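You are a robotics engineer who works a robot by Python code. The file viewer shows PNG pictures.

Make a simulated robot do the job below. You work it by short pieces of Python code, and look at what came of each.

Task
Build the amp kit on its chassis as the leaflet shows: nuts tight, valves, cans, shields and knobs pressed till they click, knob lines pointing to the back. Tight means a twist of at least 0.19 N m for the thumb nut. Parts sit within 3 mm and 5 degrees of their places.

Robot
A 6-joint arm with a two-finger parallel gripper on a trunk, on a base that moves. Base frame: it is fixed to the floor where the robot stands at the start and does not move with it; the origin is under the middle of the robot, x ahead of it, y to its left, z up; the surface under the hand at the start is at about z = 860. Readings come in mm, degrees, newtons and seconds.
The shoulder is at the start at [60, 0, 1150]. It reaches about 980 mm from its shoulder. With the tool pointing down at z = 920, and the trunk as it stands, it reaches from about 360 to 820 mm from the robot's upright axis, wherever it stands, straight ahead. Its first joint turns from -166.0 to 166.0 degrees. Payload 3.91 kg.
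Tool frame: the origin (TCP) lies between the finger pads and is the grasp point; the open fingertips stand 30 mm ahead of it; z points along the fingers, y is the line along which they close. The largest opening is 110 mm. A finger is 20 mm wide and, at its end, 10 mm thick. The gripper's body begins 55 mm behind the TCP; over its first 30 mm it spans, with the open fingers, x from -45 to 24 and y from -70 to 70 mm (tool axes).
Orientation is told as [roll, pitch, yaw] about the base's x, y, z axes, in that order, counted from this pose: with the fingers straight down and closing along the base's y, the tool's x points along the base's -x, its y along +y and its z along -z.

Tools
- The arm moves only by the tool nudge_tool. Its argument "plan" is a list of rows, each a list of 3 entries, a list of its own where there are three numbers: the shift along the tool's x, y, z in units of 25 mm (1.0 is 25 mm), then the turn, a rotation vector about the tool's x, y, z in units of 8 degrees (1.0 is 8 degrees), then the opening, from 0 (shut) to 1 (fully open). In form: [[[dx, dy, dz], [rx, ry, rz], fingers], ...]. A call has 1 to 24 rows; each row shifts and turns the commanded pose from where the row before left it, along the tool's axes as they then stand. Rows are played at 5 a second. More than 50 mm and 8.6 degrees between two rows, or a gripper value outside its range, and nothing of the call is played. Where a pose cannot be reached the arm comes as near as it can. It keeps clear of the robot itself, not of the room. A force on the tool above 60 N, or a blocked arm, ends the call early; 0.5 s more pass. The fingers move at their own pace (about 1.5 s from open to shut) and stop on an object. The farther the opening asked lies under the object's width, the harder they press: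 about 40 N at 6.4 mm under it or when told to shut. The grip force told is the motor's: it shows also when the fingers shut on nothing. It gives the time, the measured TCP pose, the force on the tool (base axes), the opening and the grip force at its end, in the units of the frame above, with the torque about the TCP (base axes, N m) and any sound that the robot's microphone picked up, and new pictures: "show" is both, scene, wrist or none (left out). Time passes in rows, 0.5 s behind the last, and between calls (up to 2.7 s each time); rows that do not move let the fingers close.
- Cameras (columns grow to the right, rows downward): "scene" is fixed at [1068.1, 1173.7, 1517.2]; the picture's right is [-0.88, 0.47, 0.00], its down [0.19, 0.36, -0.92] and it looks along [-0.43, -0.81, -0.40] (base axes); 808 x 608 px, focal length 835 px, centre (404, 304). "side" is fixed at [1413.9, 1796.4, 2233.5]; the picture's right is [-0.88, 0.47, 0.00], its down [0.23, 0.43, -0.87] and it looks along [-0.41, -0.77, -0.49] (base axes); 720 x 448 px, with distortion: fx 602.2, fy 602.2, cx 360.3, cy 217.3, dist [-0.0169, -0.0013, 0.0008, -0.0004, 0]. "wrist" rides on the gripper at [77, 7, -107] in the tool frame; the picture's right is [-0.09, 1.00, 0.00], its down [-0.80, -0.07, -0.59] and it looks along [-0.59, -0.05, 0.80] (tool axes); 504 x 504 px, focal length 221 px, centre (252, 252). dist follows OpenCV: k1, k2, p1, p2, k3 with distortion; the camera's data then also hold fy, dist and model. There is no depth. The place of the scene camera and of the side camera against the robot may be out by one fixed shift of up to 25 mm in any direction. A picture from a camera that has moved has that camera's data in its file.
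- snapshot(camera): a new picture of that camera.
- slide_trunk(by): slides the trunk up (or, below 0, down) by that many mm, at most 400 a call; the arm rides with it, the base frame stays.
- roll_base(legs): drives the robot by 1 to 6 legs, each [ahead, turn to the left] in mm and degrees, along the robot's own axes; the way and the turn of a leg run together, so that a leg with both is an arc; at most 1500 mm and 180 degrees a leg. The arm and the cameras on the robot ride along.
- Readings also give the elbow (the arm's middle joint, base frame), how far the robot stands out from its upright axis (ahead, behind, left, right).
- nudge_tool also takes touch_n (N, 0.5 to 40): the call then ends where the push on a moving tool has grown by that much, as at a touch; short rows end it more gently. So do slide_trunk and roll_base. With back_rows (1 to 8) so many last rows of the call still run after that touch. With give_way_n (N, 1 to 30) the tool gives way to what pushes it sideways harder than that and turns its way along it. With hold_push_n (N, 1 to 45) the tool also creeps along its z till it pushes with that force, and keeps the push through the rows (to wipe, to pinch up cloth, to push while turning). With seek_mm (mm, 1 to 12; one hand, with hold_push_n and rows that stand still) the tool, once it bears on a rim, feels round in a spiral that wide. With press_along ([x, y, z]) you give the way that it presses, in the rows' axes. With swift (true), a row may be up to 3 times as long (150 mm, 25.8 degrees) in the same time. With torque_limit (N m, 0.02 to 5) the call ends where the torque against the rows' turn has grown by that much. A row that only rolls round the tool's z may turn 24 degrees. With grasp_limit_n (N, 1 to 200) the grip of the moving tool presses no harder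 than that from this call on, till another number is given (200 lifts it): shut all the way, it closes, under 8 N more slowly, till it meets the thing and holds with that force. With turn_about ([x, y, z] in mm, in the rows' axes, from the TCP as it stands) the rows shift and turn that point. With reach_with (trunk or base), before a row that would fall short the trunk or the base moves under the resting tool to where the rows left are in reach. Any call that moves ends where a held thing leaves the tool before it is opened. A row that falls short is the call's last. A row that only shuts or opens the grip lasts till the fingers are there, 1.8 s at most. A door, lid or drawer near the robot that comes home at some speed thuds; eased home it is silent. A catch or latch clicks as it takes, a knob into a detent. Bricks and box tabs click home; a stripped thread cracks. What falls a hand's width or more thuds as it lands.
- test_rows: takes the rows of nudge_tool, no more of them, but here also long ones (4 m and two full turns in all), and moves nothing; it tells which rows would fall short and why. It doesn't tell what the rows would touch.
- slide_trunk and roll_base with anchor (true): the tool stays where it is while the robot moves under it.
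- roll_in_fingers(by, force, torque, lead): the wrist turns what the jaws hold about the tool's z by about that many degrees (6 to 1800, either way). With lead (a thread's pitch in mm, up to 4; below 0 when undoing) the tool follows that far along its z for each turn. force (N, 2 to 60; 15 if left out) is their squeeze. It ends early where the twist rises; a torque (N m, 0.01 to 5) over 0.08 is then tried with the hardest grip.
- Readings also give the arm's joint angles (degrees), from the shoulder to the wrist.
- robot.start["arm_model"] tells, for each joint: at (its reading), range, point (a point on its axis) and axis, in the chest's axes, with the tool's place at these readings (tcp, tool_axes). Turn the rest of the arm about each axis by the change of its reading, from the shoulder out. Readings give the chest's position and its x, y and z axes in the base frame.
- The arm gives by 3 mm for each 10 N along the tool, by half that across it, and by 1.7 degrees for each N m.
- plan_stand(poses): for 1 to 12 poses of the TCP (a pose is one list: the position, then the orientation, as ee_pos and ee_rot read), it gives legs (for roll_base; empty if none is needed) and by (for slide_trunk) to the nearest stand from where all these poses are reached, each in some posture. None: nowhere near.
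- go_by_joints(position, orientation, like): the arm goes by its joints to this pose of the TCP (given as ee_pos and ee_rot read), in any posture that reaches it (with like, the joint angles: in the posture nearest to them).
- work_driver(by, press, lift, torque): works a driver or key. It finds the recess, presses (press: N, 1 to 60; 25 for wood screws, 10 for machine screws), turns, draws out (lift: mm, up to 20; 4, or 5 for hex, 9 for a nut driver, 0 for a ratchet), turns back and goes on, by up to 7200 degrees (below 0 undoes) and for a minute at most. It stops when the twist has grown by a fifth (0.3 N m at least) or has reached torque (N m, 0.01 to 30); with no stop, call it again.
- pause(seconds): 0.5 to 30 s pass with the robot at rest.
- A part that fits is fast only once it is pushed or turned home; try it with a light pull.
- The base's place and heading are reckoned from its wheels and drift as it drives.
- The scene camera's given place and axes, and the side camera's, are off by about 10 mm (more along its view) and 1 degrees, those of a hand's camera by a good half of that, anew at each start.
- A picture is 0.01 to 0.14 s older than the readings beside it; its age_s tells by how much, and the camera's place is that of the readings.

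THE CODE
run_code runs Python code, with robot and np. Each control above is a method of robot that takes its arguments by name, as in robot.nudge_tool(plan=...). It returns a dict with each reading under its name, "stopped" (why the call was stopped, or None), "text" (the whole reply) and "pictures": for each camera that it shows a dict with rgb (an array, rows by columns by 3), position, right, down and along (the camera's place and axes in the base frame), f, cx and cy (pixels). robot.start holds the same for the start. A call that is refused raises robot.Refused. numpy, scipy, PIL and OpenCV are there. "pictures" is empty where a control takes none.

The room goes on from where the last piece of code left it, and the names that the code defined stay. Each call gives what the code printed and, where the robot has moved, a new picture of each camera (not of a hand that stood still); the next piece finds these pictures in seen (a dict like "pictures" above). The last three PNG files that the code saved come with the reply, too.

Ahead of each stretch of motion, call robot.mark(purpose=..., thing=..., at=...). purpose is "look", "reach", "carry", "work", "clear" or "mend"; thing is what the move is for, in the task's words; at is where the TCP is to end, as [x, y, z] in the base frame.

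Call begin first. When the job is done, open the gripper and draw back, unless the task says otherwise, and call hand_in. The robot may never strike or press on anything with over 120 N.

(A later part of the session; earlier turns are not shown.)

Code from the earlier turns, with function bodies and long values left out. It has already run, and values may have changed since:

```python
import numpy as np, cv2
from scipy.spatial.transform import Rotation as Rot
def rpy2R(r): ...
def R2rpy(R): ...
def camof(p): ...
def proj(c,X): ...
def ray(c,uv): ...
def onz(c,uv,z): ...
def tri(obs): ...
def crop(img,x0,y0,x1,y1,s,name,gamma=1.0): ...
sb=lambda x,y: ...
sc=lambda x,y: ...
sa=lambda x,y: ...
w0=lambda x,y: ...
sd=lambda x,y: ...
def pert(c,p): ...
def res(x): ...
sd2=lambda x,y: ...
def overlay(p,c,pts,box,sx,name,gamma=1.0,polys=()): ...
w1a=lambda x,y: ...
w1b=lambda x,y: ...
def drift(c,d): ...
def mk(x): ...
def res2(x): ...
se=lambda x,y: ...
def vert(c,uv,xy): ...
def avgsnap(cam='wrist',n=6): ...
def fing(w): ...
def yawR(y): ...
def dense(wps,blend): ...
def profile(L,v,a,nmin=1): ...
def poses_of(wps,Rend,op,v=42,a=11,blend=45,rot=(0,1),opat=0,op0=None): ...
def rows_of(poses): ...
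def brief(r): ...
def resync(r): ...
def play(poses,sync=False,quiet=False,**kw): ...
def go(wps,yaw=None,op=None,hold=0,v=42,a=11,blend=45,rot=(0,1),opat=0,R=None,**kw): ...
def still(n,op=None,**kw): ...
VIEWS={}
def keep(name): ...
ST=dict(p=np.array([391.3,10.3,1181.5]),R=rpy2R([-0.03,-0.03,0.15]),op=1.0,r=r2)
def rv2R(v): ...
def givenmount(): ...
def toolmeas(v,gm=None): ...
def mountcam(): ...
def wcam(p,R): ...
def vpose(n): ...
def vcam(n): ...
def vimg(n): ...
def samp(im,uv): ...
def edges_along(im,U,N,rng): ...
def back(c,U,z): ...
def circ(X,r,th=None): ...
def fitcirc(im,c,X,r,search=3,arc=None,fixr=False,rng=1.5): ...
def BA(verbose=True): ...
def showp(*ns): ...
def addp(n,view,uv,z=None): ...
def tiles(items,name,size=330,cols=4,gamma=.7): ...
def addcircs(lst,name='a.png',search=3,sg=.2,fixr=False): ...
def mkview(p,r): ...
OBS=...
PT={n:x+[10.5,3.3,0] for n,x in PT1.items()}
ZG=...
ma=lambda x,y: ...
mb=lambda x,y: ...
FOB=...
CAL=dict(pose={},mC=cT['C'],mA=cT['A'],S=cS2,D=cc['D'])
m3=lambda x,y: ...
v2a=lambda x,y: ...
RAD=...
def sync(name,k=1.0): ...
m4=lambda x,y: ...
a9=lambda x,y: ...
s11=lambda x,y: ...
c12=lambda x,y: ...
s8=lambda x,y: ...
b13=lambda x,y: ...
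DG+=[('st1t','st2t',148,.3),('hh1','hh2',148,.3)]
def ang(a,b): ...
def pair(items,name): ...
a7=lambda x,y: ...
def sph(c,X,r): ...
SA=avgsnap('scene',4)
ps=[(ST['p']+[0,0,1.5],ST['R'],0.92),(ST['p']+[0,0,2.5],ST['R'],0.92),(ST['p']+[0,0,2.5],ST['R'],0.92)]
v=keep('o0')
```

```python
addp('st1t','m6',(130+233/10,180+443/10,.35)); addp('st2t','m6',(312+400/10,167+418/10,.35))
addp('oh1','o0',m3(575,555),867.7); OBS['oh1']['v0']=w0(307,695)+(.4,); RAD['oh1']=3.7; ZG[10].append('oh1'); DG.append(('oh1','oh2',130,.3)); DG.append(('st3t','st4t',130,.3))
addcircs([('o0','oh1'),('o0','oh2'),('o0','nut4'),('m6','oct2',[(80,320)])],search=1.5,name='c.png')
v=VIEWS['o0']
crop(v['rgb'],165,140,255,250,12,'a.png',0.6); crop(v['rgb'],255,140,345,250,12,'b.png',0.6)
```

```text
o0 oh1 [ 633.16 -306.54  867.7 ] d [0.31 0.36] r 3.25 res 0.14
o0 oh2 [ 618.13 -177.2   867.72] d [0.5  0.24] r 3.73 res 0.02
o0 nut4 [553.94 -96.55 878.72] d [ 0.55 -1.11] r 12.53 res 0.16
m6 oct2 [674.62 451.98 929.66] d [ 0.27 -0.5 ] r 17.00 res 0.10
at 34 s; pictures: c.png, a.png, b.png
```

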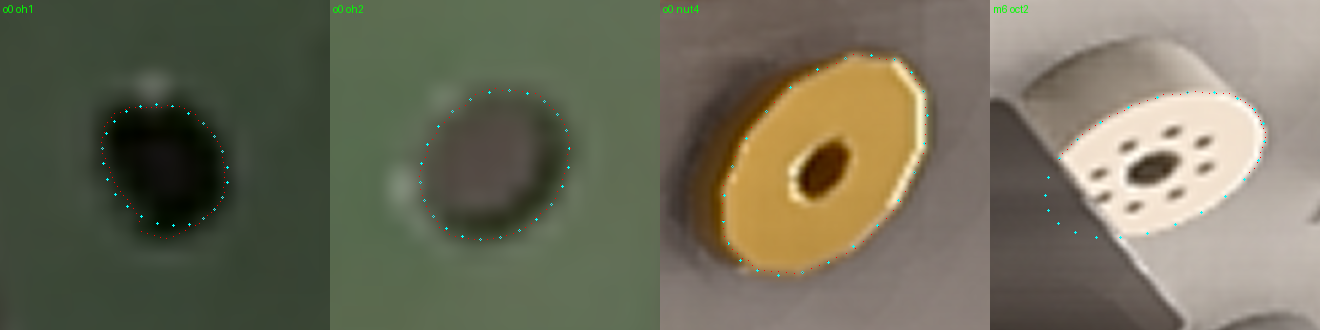

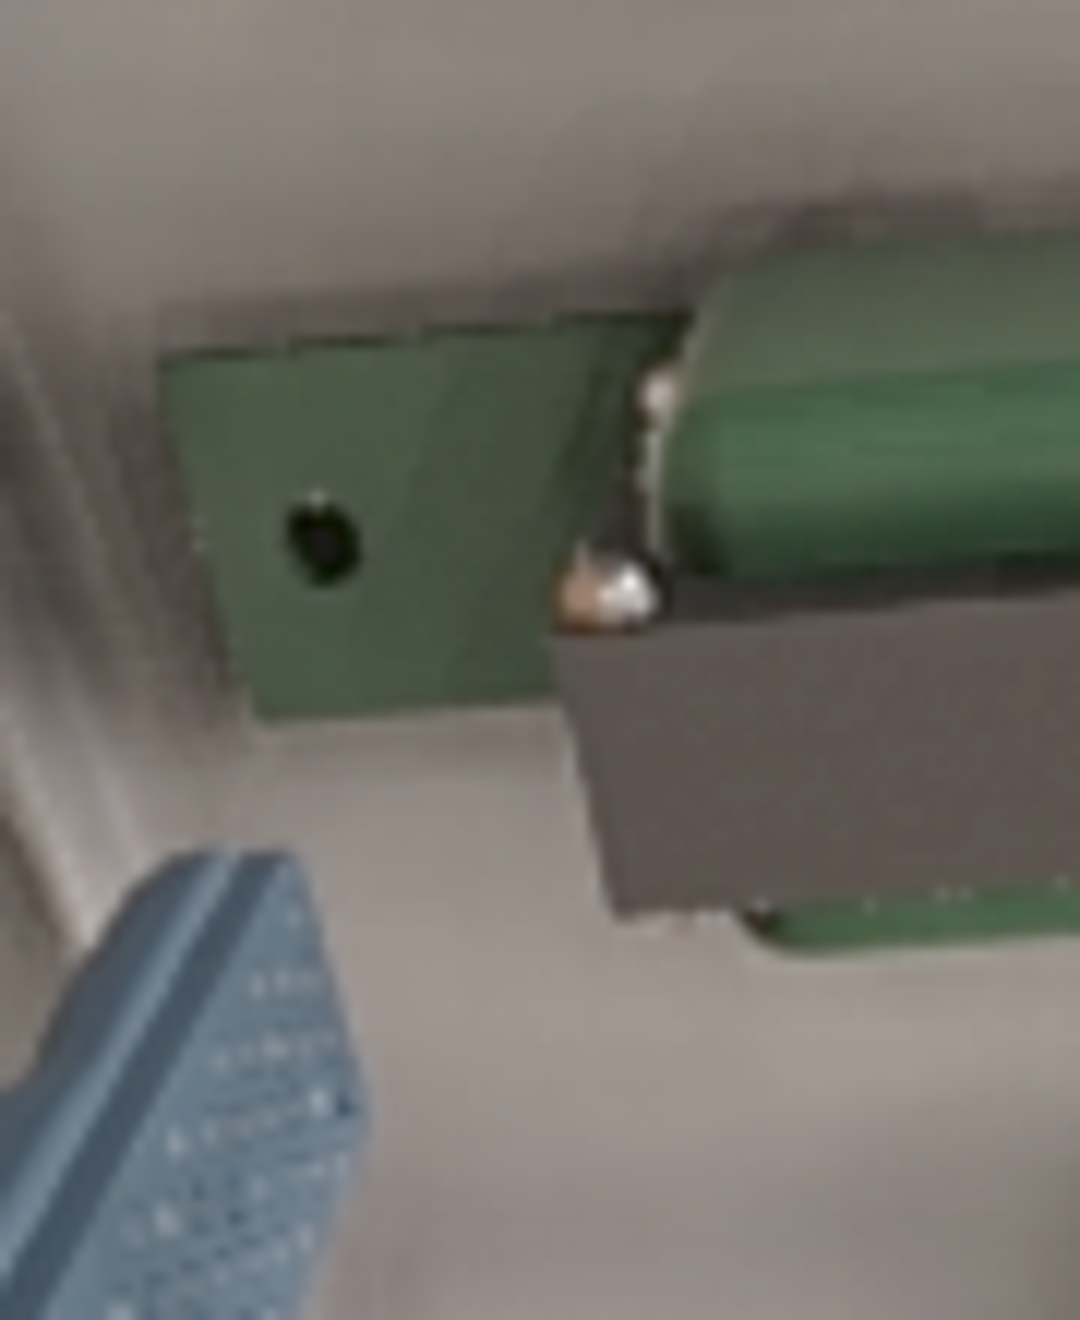

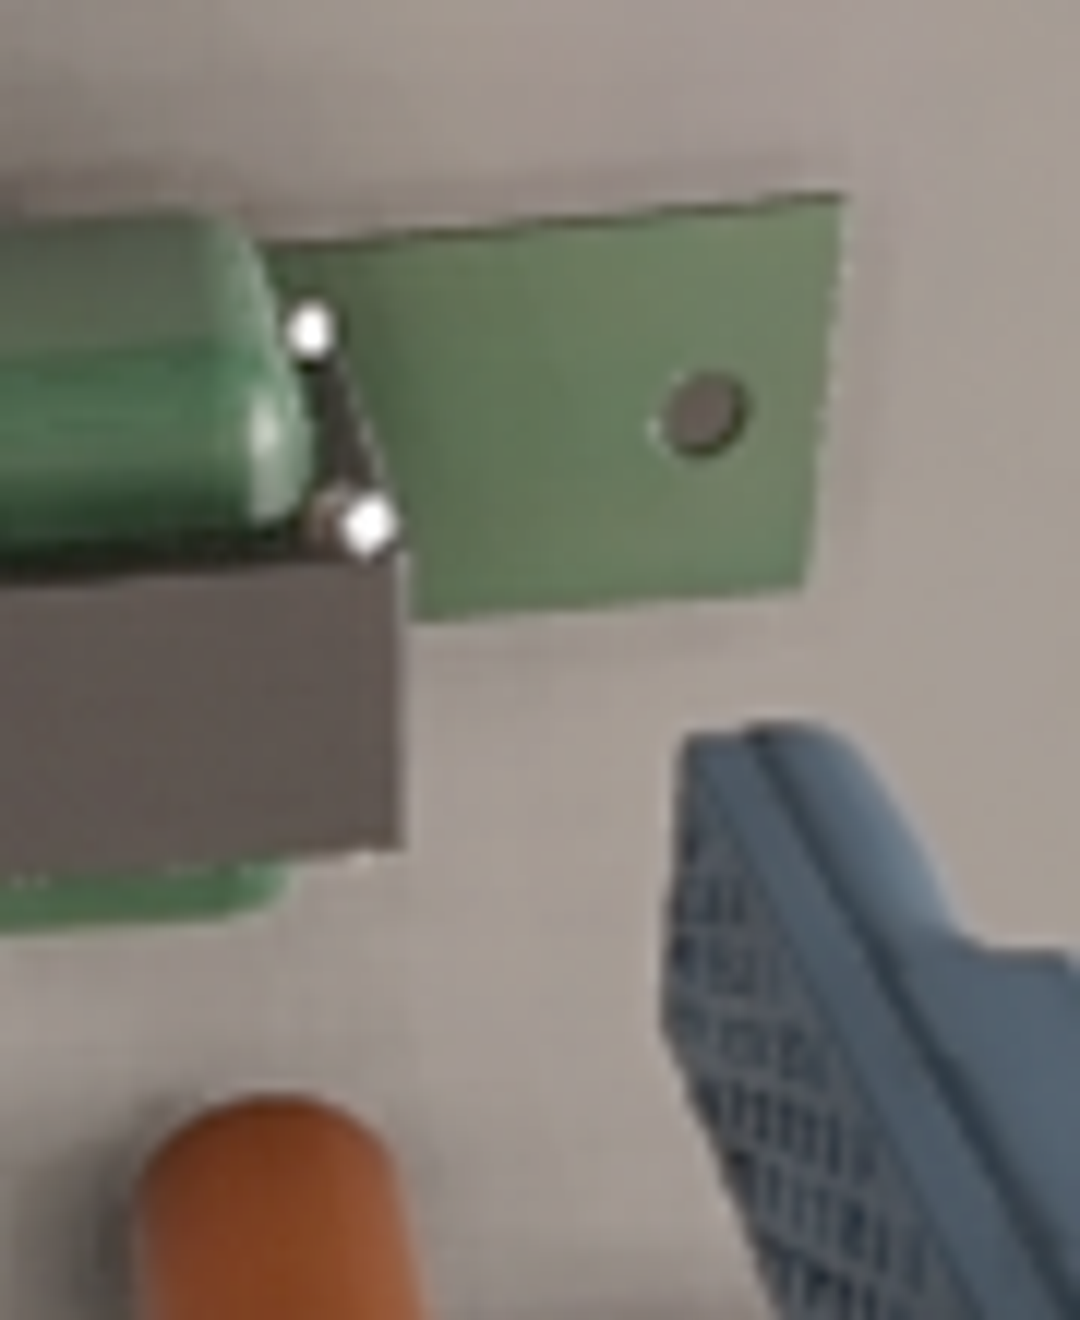

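```python
oa=lambda x,y:(165+x/12,140+y/12); ob=lambda x,y:(255+x/12,140+y/12)
FOB+=[('o0','W',1,-1,oa(296,850),.3),('o0','W',-1,-1,oa(374,1120),.4),('o0','W',1,1,ob(684,737),.3),('o0','W',-1,1,ob(658,1020),.4)]
OBS['oh1']['o0']=oa(323,543)+(.25,)
BA()
g=PT; c=vcam('o0'); F=np.array([onz(c,u,g['oh1'][2]) for u in (oa(157,362),oa(256,721),ob(806,590),ob(846,203))]); print(F.mean(0),ang(F[0],F[3]),ang(F[1],F[2]))
oc=((g['oh1']+g['oh2'])/2+F.mean(0))/2; oy=(ang(g['oh1'],g['oh2'])+ang(F[0],F[3])+ang(F[1],F[2]))/3; print(oc,oy,ang(g['oh1'],g['oh2']))
showp('st1t','st2t','st3t','st4t','st3b','oh1','oh2')
sync('o0',.5)
robot.mark(purpose='reach',thing='output transformer',at=[oc[0],oc[1],913])
ps=poses_of([[oc[0],oc[1],955],[oc[0],oc[1],913]],yawR(oy),0.72,v=20,a=8,blend=15,rot=(0,.5))
ps+=[ps[-1],(ps[-1][0],ps[-1][1],0.0)]
r=play(ps)
v=keep('o1')
crop(v['rgb'],80,100,424,300,4,'a.png',0.6)
```

```text
cost 92.2 n 331 mount [  77.69    8.65 -116.08] [ 0.51 -0.32 -0.12] sd [0.35 0.22 0.64 0.06 0.08 0.06] fing [-0.32  0.8   0.02]
scene [ 11.02   9.62 -11.3    0.33   0.1   -0.  ] drift [10.75  2.59 -0.01  0.37  0.47  0.04]
   m0 [ 0.43 -0.15 -0.1   0.   -0.02  0.  ]
   v0 [ 0.   -0.   -0.01  0.02 -0.03 -0.  ]
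   v1 [ 0.04  0.05 -0.17  0.02 -0.02 -0.  ]
   m1 [-0.    0.11  0.92 -0.05 -0.03 -0.04]
   m3 [ 0.08 -0.32  0.14 -0.   -0.01 -0.01]
   m4 [-0.21 -0.05 -0.18 -0.04  0.05 -0.01]
   m6 [-0.03  0.47 -0.34  0.05 -0.01 -0.01]
   o0 [-0.25  0.1   0.13  0.04  0.04 -0.  ]
   big st1t S [-0.06 -0.67]
   fingers 1.5
[ 624.97 -241.86  868.16] 6.514746024102121 6.470159635913065
[ 625.06 -241.79  868.16] 6.527513957895356 6.59763621367088
st1t [590.04 228.57 932.11] sd [0.37 0.41 0.72] ['S', 'v0', 'D', 'm6']
st2t [595.39 376.74 932.08] sd [0.4  0.38 0.73] ['S', 'D', 'v1', 'm6']
st3t [598.5  462.47 932.08] sd [0.46 0.44 0.72] ['S', 'D', 'v1', 'm3', 'm4']
st4t [603.19 592.33 932.12] sd [0.58 0.51 0.73] ['S', 'D']
st3b [598.51 462.47 915.31] sd [0.46 0.44 0.75] ['S', 'm3', 'm4']
oh1 [ 632.61 -306.3   868.16] sd [0.54 0.39 0.73] ['o0', 'v0']
oh2 [ 617.67 -177.12  868.16] sd [0.4  0.3  0.72] ['v0', 'v1', 'm0', 'v2', 'm1', 'o0']
   at [ 623.83 -241.66  985.41] [-0.08 -0.12  6.36]
t 36.2 pos [625.7, -242.0, 912.7] rot [-0.1, -0.2, 6.4] F [0.8, -0.5, 2.4] T [0.28, 0.15, -0.01] w 65.9 ff 40.2 stop None
   > mean force: [0.94, -0.66, 0.36]
   > joints allow a turn about the tool's z of: [210.0, -120.0]
   cmd [ 625.06 -241.79  913.  ] meas-cmd [ 0.64 -0.21 -0.3 ] drot [-0.1  -0.2  -0.13] J [39.4, 65.5, 0.0, 56.4, 0.1, 57.9, -45.7] chest z 1150.4
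at 36 s; pictures: scene, wrist, side, a.png
```

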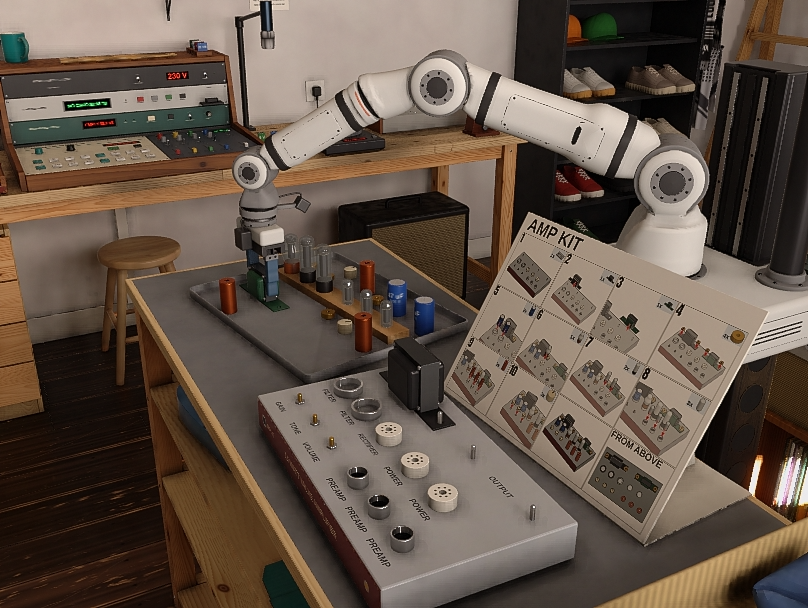

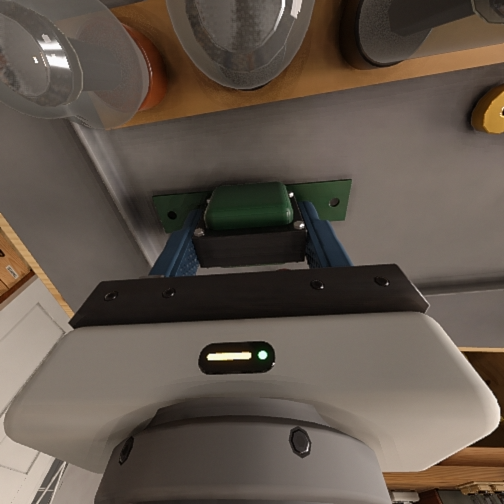

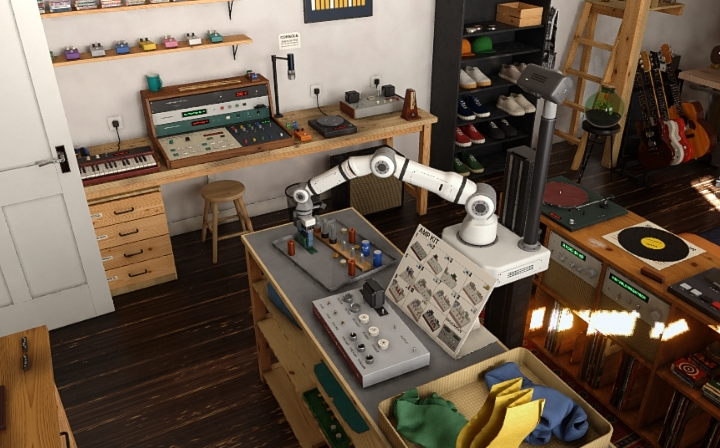

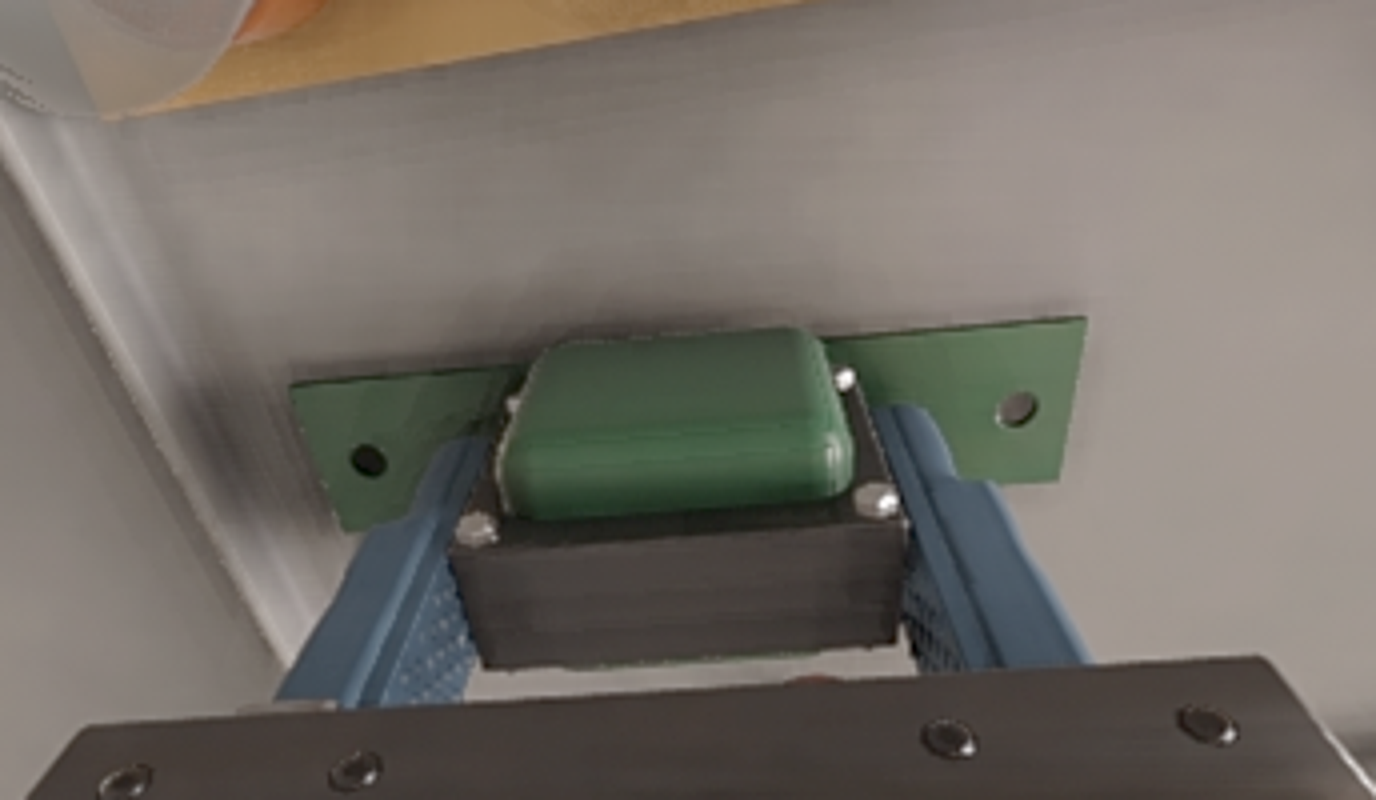

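```python
robot.mark(purpose='carry',thing='output transformer',at=[601,527.4,963])
r=go([[625.2,-241.8,1010],[612,130,1068],[601.2,527.4,1068],[601.2,527.4,1042]],yaw=-2.07,v=44,a=10,blend=[45,80,24],rot=(.15,.85))
v=keep('o2'); v['sceneavg']=avgsnap('scene',4)
overlay(v['p'],vcam('o2'),PT,(0,0,504,330),3,'a.png',0.7)
crop(v['rgb'],140,150,230,250,12,'b.png',0.7); crop(v['rgb'],275,140,365,240,12,'c.png',0.7)
```

```text
t 42.0 pos [603.3, 527.1, 1047.7] rot [0.0, -0.2, -2.0] F [-0.2, 0.0, -8.9] T [0.0, 0.0, 0.03] w 65.9 ff 40.2 stop None
   > joints allow a turn about the tool's z of: [140.0, -200.0]
   cmd [ 601.2   527.22 1047.72] meas-cmd [ 2.1  -0.12 -0.02] drot [ 0.   -0.2   0.07] J [-30.7, 40.8, 0.0, 83.1, 0.0, 56.0, 32.8] chest z 1149.6
t 42.7 pos [603.3, 528.4, 1041.9] rot [0.0, -0.2, -2.0] F [-0.4, 0.1, -9.3] T [-0.01, 0.02, 0.04] w 65.9 ff 40.4 stop None
   > joints allow a turn about the tool's z of: [140.0, -200.0]
   cmd [ 601.2  527.4 1042. ] meas-cmd [ 2.1  1.  -0.1] drot [ 0.   -0.2   0.07] J [-30.7, 41.2, 0.0, 83.3, 0.0, 55.5, 32.9] chest z 1149.6
at 43 s; pictures: scene, wrist, side, a.png, b.png, c.png
```

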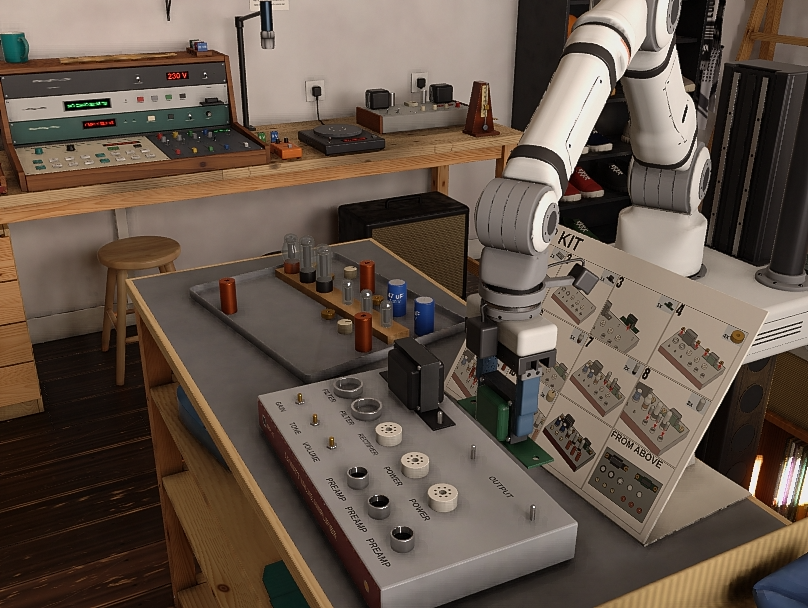

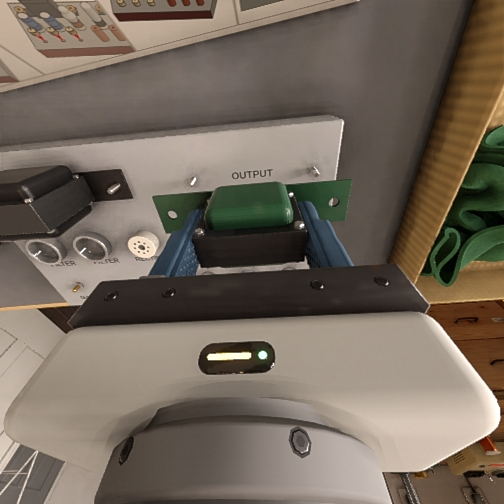

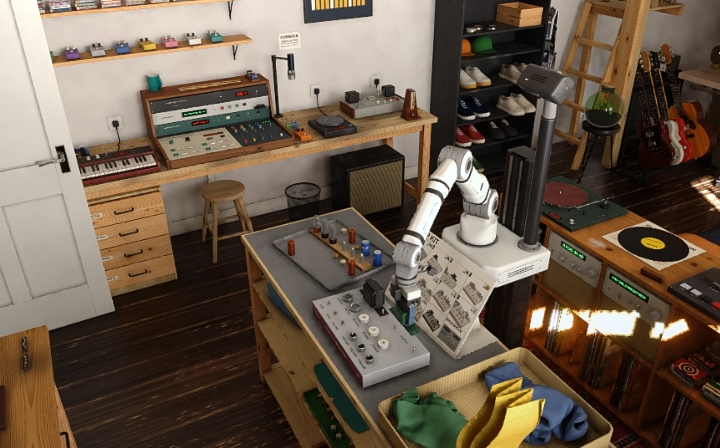

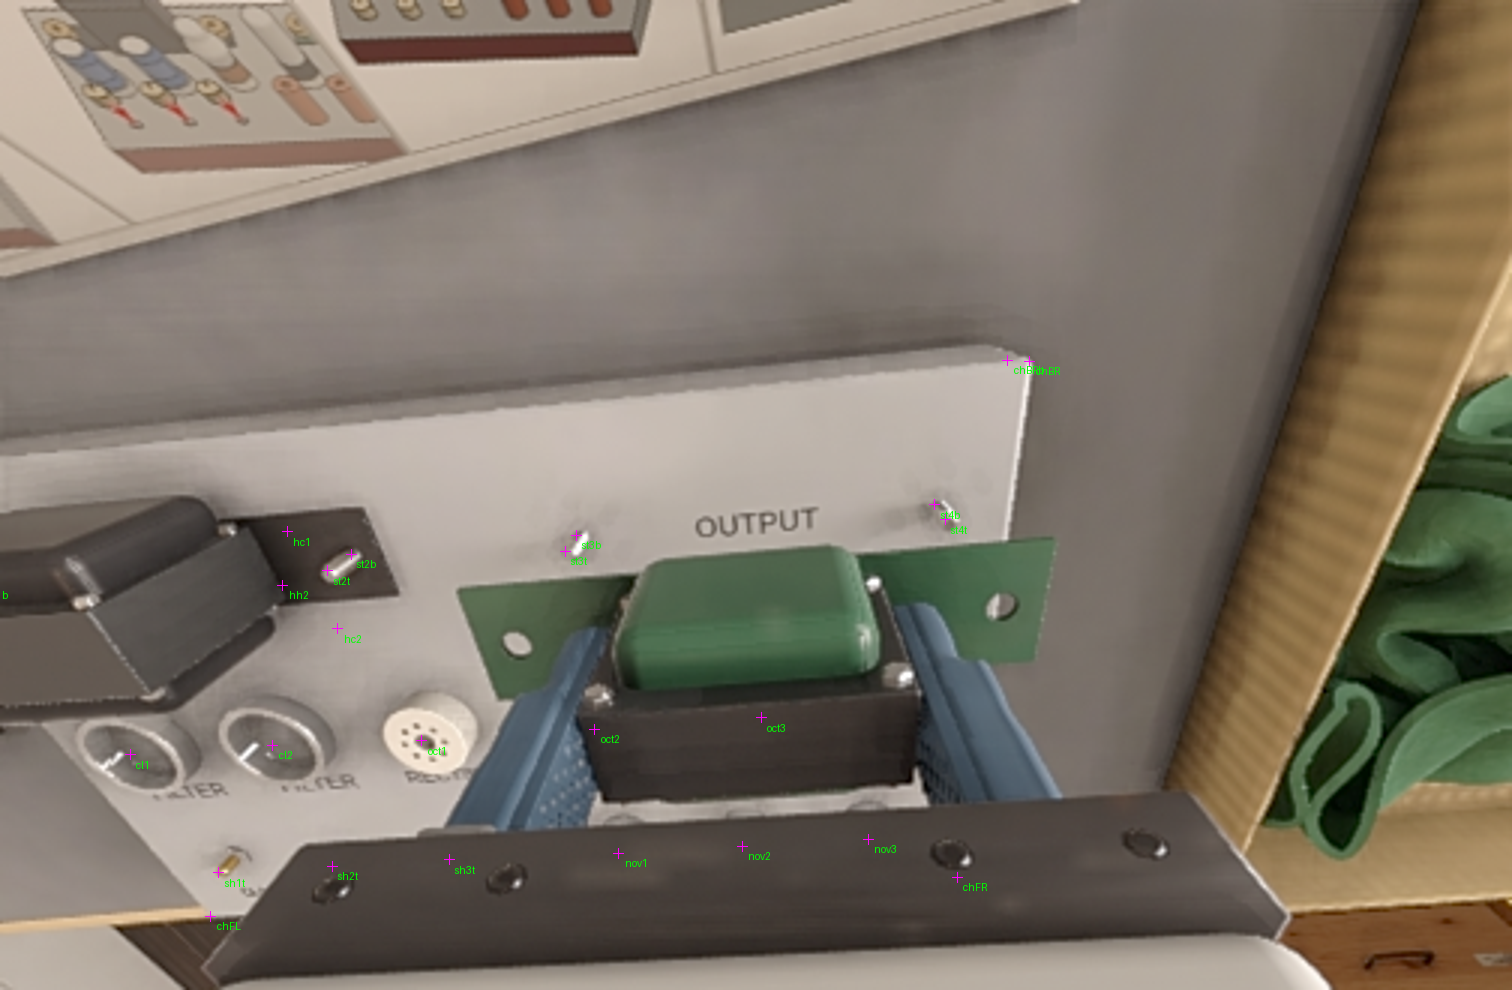

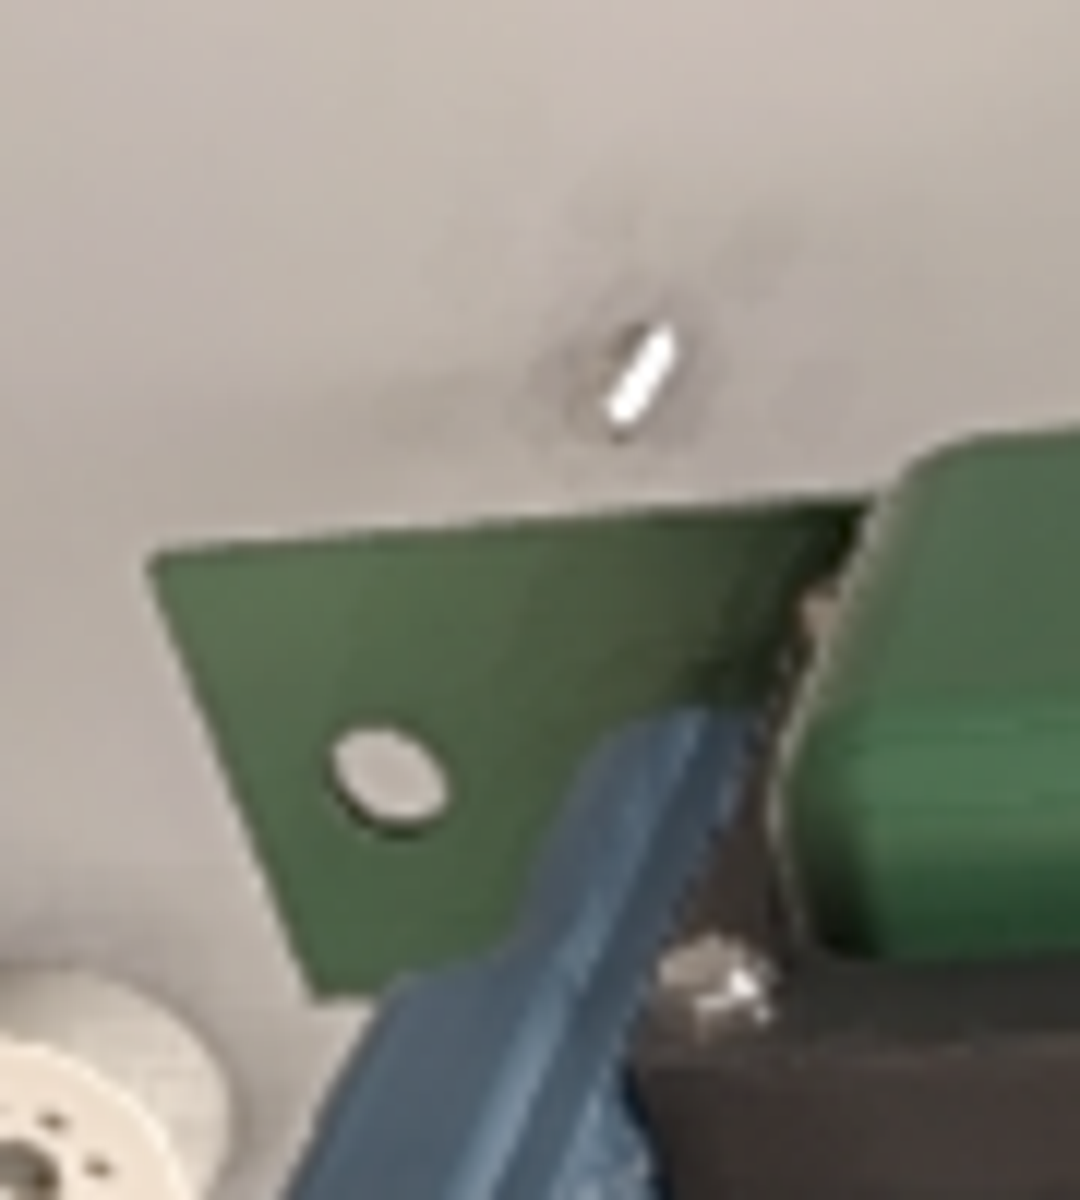

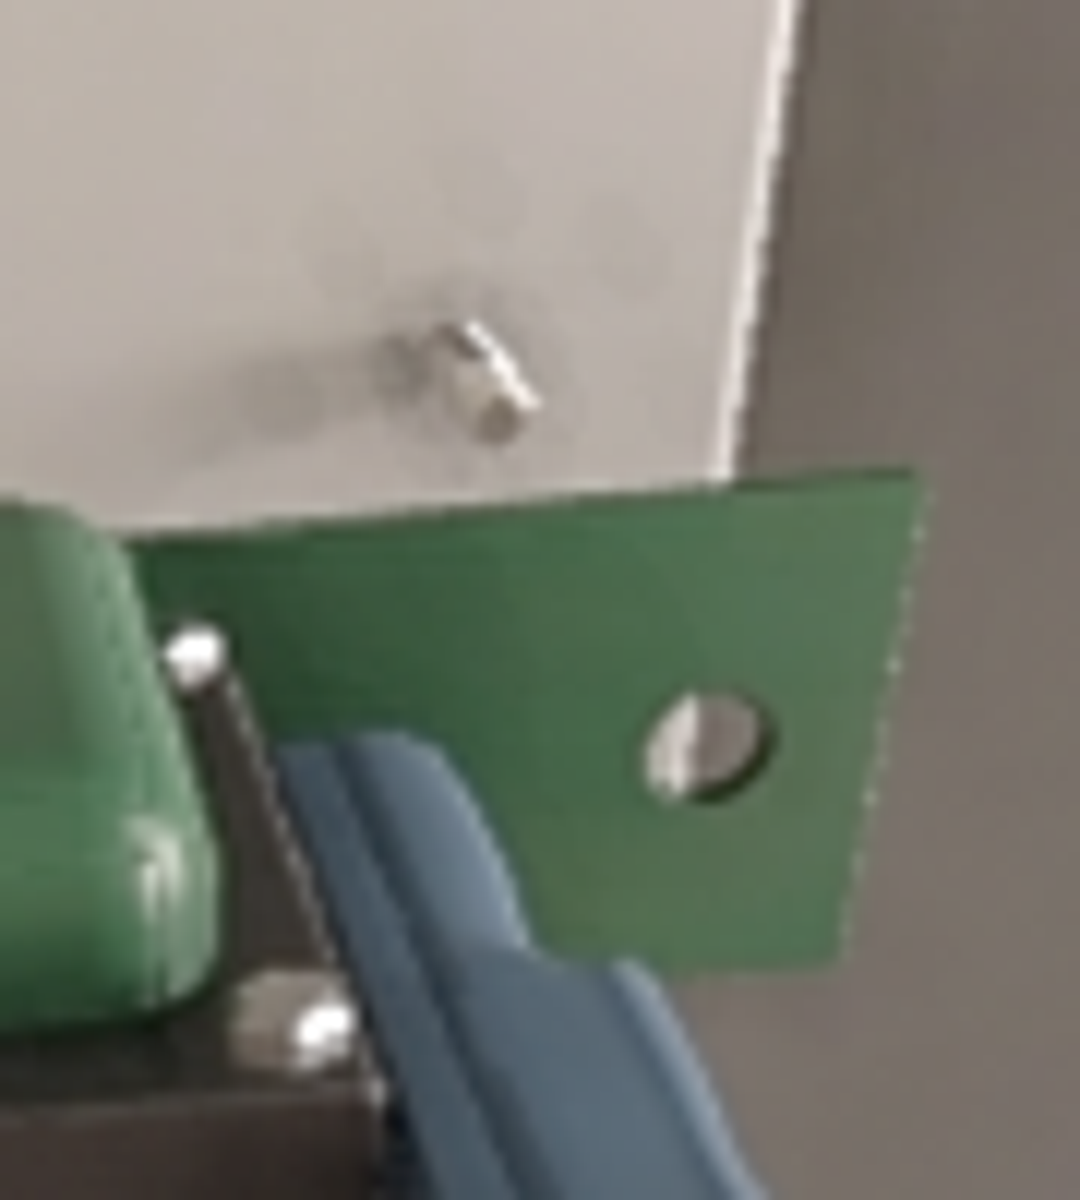

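```python
pb=lambda x,y:(140+x/12,150+y/12); pc=lambda x,y:(275+x/12,140+y/12)
addp('st3t','o2',pb(607,410)+(.4,)); addp('st3b','o2',pb(645,350)+(.45,)); addp('st4t','o2',pc(503,408)+(.35,)); addp('st4b','o2',pc(455,350)+(.45,))
addp('st2t','o2',m3(333,572)+(.4,)); addp('chBR','o2',m3(1032,362)+(.8,)); addp('sh1t','o2',m3(225,868)+(.5,))
RAD.update(cl1=20,cl2=20)
addcircs([('o2','oct1'),('o2','cl1'),('o2','cl2')],search=3,name='c.png')
OBS['cl1'].pop('o2'); OBS['cl2'].pop('o2')
addp('oh1','o1',m4(369,460)+(.3,)); addp('oh2','o1',m4(1018,409)+(.3,))
BA()
showp('st1t','st2t','st3t','st4t','st3b','oh1','oh2')
mc=mountcam(); p1,R1=vpose('o1'); zt=(R1.T@((PT['oh1']+PT['oh2'])/2-p1))[2]
Ht=[onz(mc,u,zt) for u in (pb(388,780),pc(711,746))]; Ft=[onz(mc,u,zt) for u in (pb(148,565),pc(932,478),pb(315,1000),pc(843,968))]
print(zt,Ht,np.linalg.norm(Ht[0]-Ht[1]),Ft)
p,R=vpose('o2'); print(p,R2rpy(R),ang(p+R@Ht[0],p+R@Ht[1]),ang(p+R@Ft[0],p+R@Ft[1]),ang(p+R@Ft[2],p+R@Ft[3]),ang(PT['st3t'],PT['st4t']))
crop(VIEWS['o2']['sceneavg']['rgb'],440,380,570,530,9,'b.png',.7)
```

```text
o2 oct1 [672.3  378.73 930.18] d [1.09 1.52] r 17.18 res 0.15
o2 cl1 [666.11 244.37 925.73] d [-0.23  1.81] r 19.72 res 0.44
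o2 cl2 [669.15 305.74 925.73] d [ 0.41 -2.58] r 19.34 res 0.26
cost 103.7 n 351 mount [  77.65    8.72 -116.2 ] [ 0.51 -0.31 -0.08] sd [0.34 0.21 0.64 0.06 0.08 0.05] fing [-0.32  0.83  0.02]
scene [ 13.09  10.74 -11.48   0.32   0.13  -0.05] drift [10.62  2.77 -0.01  0.29  0.61  0.04]
   v1 [ 0.03  0.06 -0.16  0.03 -0.02 -0.  ]
   m1 [ 0.01  0.15  0.69 -0.05 -0.03 -0.04]
   m3 [ 0.21 -0.09  0.1   0.03 -0.02 -0.02]
   m4 [-0.16  0.07 -0.09 -0.02  0.05 -0.02]
   m6 [ 0.05  0.66 -0.34  0.07 -0.01 -0.01]
   o0 [-0.33  0.07 -0.03  0.03  0.05  0.  ]
   o1 [ 0.07 -0.17  0.29 -0.01 -0.   -0.  ]
   o2 [-0.28 -0.51 -0.01 -0.1   0.02 -0.02]
   big st1t S [-0.05 -0.67]
   big st1t m6 [ 0.99 -0.35]
   big sh1t o2 [-0.38  1.47]
   fingers 1.5
st1t [590.29 228.81 931.72] sd [0.36 0.45 0.71] ['S', 'v0', 'D', 'm6']
st2t [595.81 377.11 931.68] sd [0.36 0.35 0.71] ['S', 'D', 'v1', 'm6', 'o2']
st3t [599.03 463.21 931.67] sd [0.4  0.37 0.7 ] ['S', 'D', 'v1', 'm3', 'm4', 'o2']
st4t [603.87 593.17 931.74] sd [0.48 0.43 0.71] ['S', 'D', 'o2']
st3b [599.04 463.2  914.87] sd [0.4  0.37 0.73] ['S', 'm3', 'm4', 'o2']
oh1 [ 632.5  -306.31  867.79] sd [0.44 0.32 0.71] ['o0', 'v0', 'o1']
oh2 [ 617.64 -177.22  867.81] sd [0.36 0.25 0.7 ] ['v0', 'v1', 'm0', 'v2', 'm1', 'o0', 'o1']
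45.190483259655885 [array([  0.16, -64.42,  45.19]), array([ 0.43, 64.89, 45.19])] 129.30398717747295 [array([ 16.47, -75.19,  45.19]), array([16.99, 75.92, 45.19]), array([-16.54, -74.98,  45.19]), array([-16.82,  76.04,  45.19])]
[ 603.29  527.71 1041.82] [-0.09 -0.05 -2.  ] -1.8783410132587566 -1.800246226756275 -2.1026139879339114 -2.133137516365117
at 43 s; pictures: c.png, b.png
```

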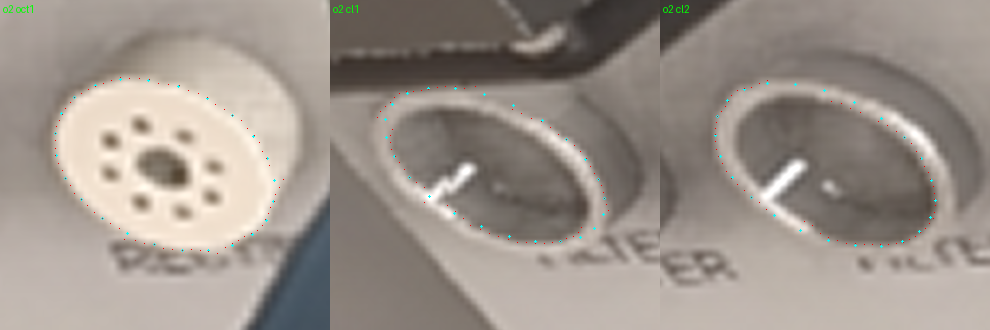

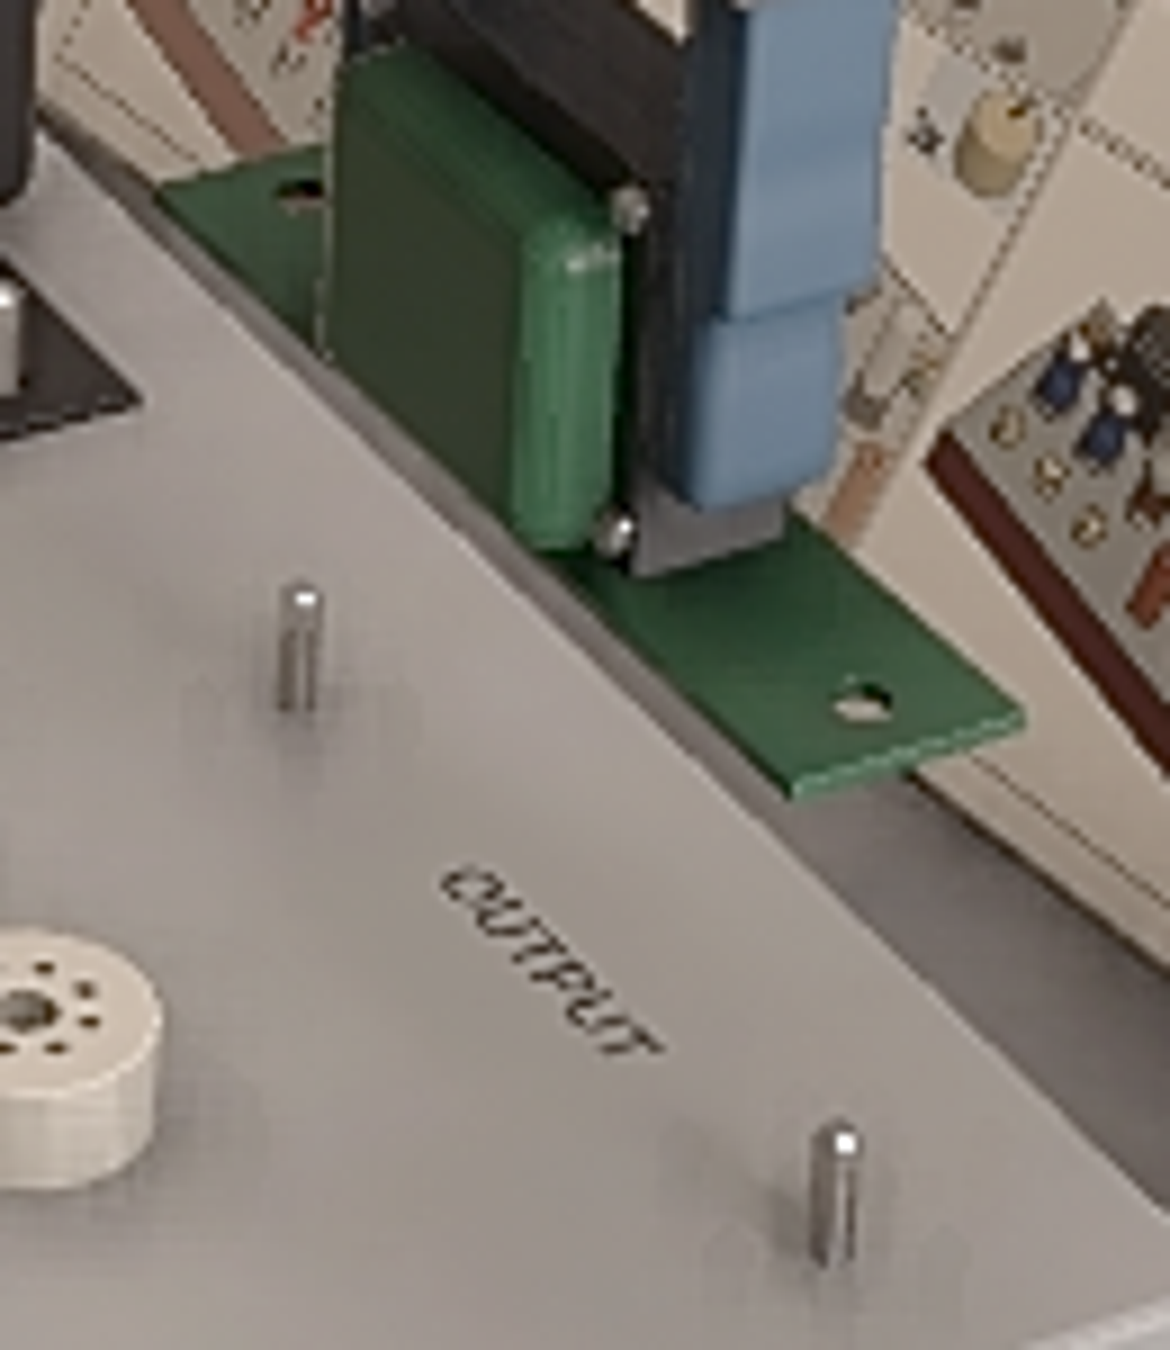

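```python
def meas():
    r=ST['r']; p=robot.snapshot(camera='wrist')['pictures']['wrist']
    return toolmeas(dict(p=p,ee=np.array(r['ee_pos']),rot=np.array(r['ee_rot'])))
def msync(k=.6):
    p,R=meas(); print('   meas',p,R2rpy(R),'err',p-ST['p'])
    ST['p']=ST['p']+k*(p-ST['p']); ST['R']=Rot.from_rotvec(k*Rot.from_matrix(R@ST['R'].T).as_rotvec()).as_matrix()@ST['R']
sync('o2',.8)
T=np.array([601.75,527.95,0])
r=go([T+[0,0,1015],T+[0,0,989]],yaw=-2.2,v=16,a=7,blend=10,rot=(0,.5))
msync(.6)
ps=poses_of([T+[0,0,985],T+[0,0,958]],yawR(-2.2),0.0,v=3.2,a=2,blend=1,rot=(0,.15))
r=play(ps,touch_n=8)
v=keep('o3'); print(toolmeas(v)[0],R2rpy(toolmeas(v)[1]))
pair([(v['rgb'],(140,180,205,245),10,.7),(v['rgb'],(302,167,367,232),10,.7)],'a.png')
```

```text
at [ 602.87  527.65 1041.86] [-0.07 -0.04 -2.01]
t 44.2 pos [600.7, 528.1, 989.6] rot [0.0, 0.1, -2.6] F [-0.2, 0.9, -9.5] T [0.01, 0.01, 0.01] w 65.9 ff 40.1 stop None
   > joints allow a turn about the tool's z of: [140.0, -200.0]
   cmd [601.75 527.95 989.  ] meas-cmd [-1.05  0.15  0.6 ] drot [ 0.   0.1 -0.4] J [-30.8, 45.2, 0.0, 85.0, 0.0, 49.8, 33.4] chest z 1149.6
   meas [600.77 528.23 989.41] [-0.02  0.05 -2.52] err [-0.98  0.28  0.41]
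t 47.0 pos [602.1, 528.5, 963.3] rot [0.0, 0.1, -2.4] F [-1.7, -0.8, -6.9] T [-0.16, 0.1, 0.1] w 65.9 ff 40.1 stop stopped in row 12: the force on the tool changed by as much as was asked; the commanded pose now lies on the row's line, as far along as the tool got
   > joints allow a turn about the tool's z of: [140.0, -200.0]
   > stopped in row 12: the force on the tool changed by as much as was asked; the commanded pose now lies on the row's line, as far along as the tool got
   cmd [601.75 527.95 958.  ] meas-cmd [0.35 0.55 5.3 ] drot [ 0.   0.1 -0.2] J [-30.7, 47.6, 0.0, 85.2, 0.0, 47.3, 33.2] chest z 1149.6
[602.44 527.87 963.26] [-0.07  0.13 -2.31]
at 47 s; pictures: scene, wrist, side, a.png
```

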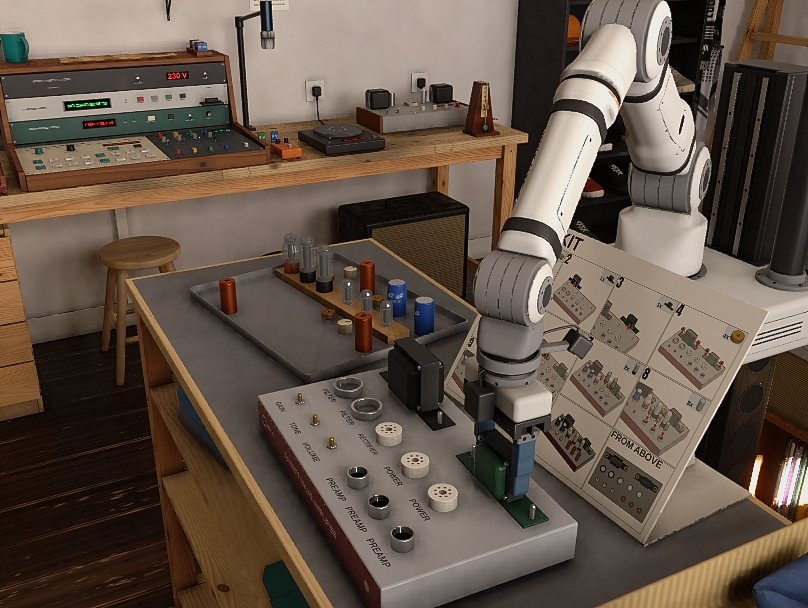

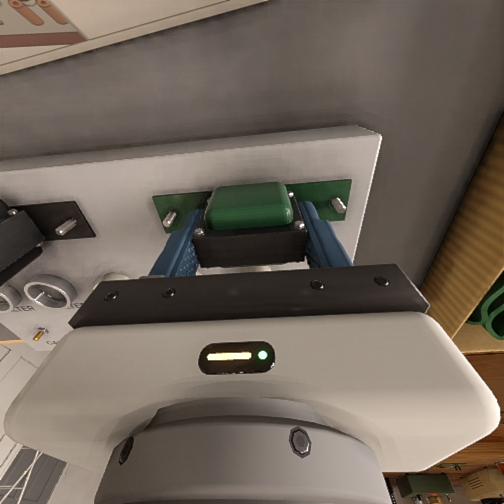

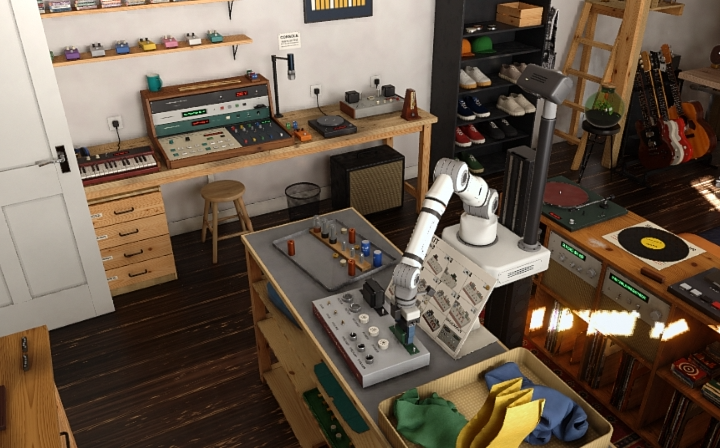

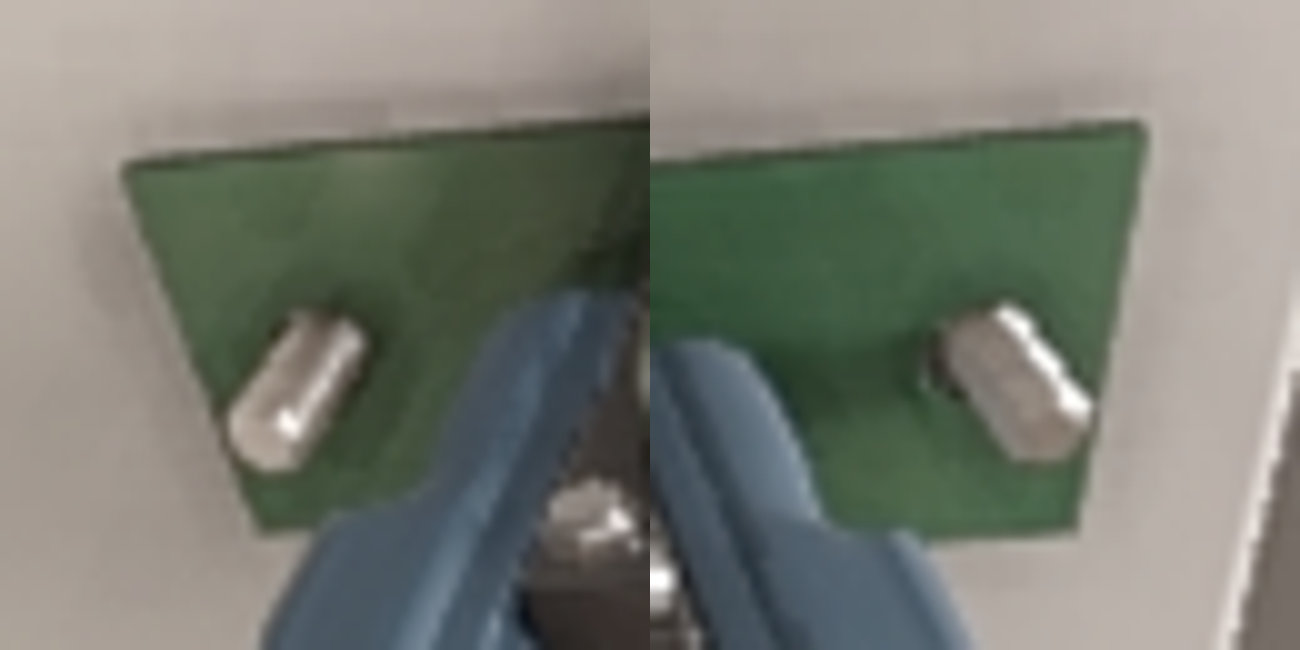

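```python
addp('st3t','o3',(140+268/10,180+435/10,.35)); addp('st4t','o3',(302+398/10,167+422/10,.35))
mc=mountcam(); v=VIEWS['o0']
def grid(w,sgn,x=10):
    o=[]
    for z in range(30,-60,-10): o.append(np.array([[x,sgn*w/2,z],[x,sgn*(w/2+20),z]]))
    for y in (0,5,10,15,20): o.append(np.array([[x,sgn*(w/2+y),30],[x,sgn*(w/2+y),-50]]))
    return o
overlay(v['p'],mc,{},(300,190,400,280),14,'a.png',.6,grid(v['w']+1.6,1))
overlay(v['p'],mc,{},(115,200,215,290),14,'b.png',.6,grid(v['w']+1.6,-1))
p,R=vpose('o2'); w=65.9+1.6
pl=[np.array([p+R@np.array(q) for q in l]) for l in [[[-10,w/2+10,30],[10,w/2+10,30],[10,w/2+10,5],[-10,w/2+10,5],[-10,w/2+10,30]],[[-11,w/2+15,5],[11,w/2+15,5],[11,w/2+15,-40],[-11,w/2+15,-40],[-11,w/2+15,5]],[[-10,w/2,30],[-10,w/2,-40]]]]
overlay(VIEWS['o2']['sceneavg'],CAL['S'],{},(480,330,570,450),12,'c.png',.6,pl)
```

```text
at 47 s; pictures: a.png, b.png, c.png
```

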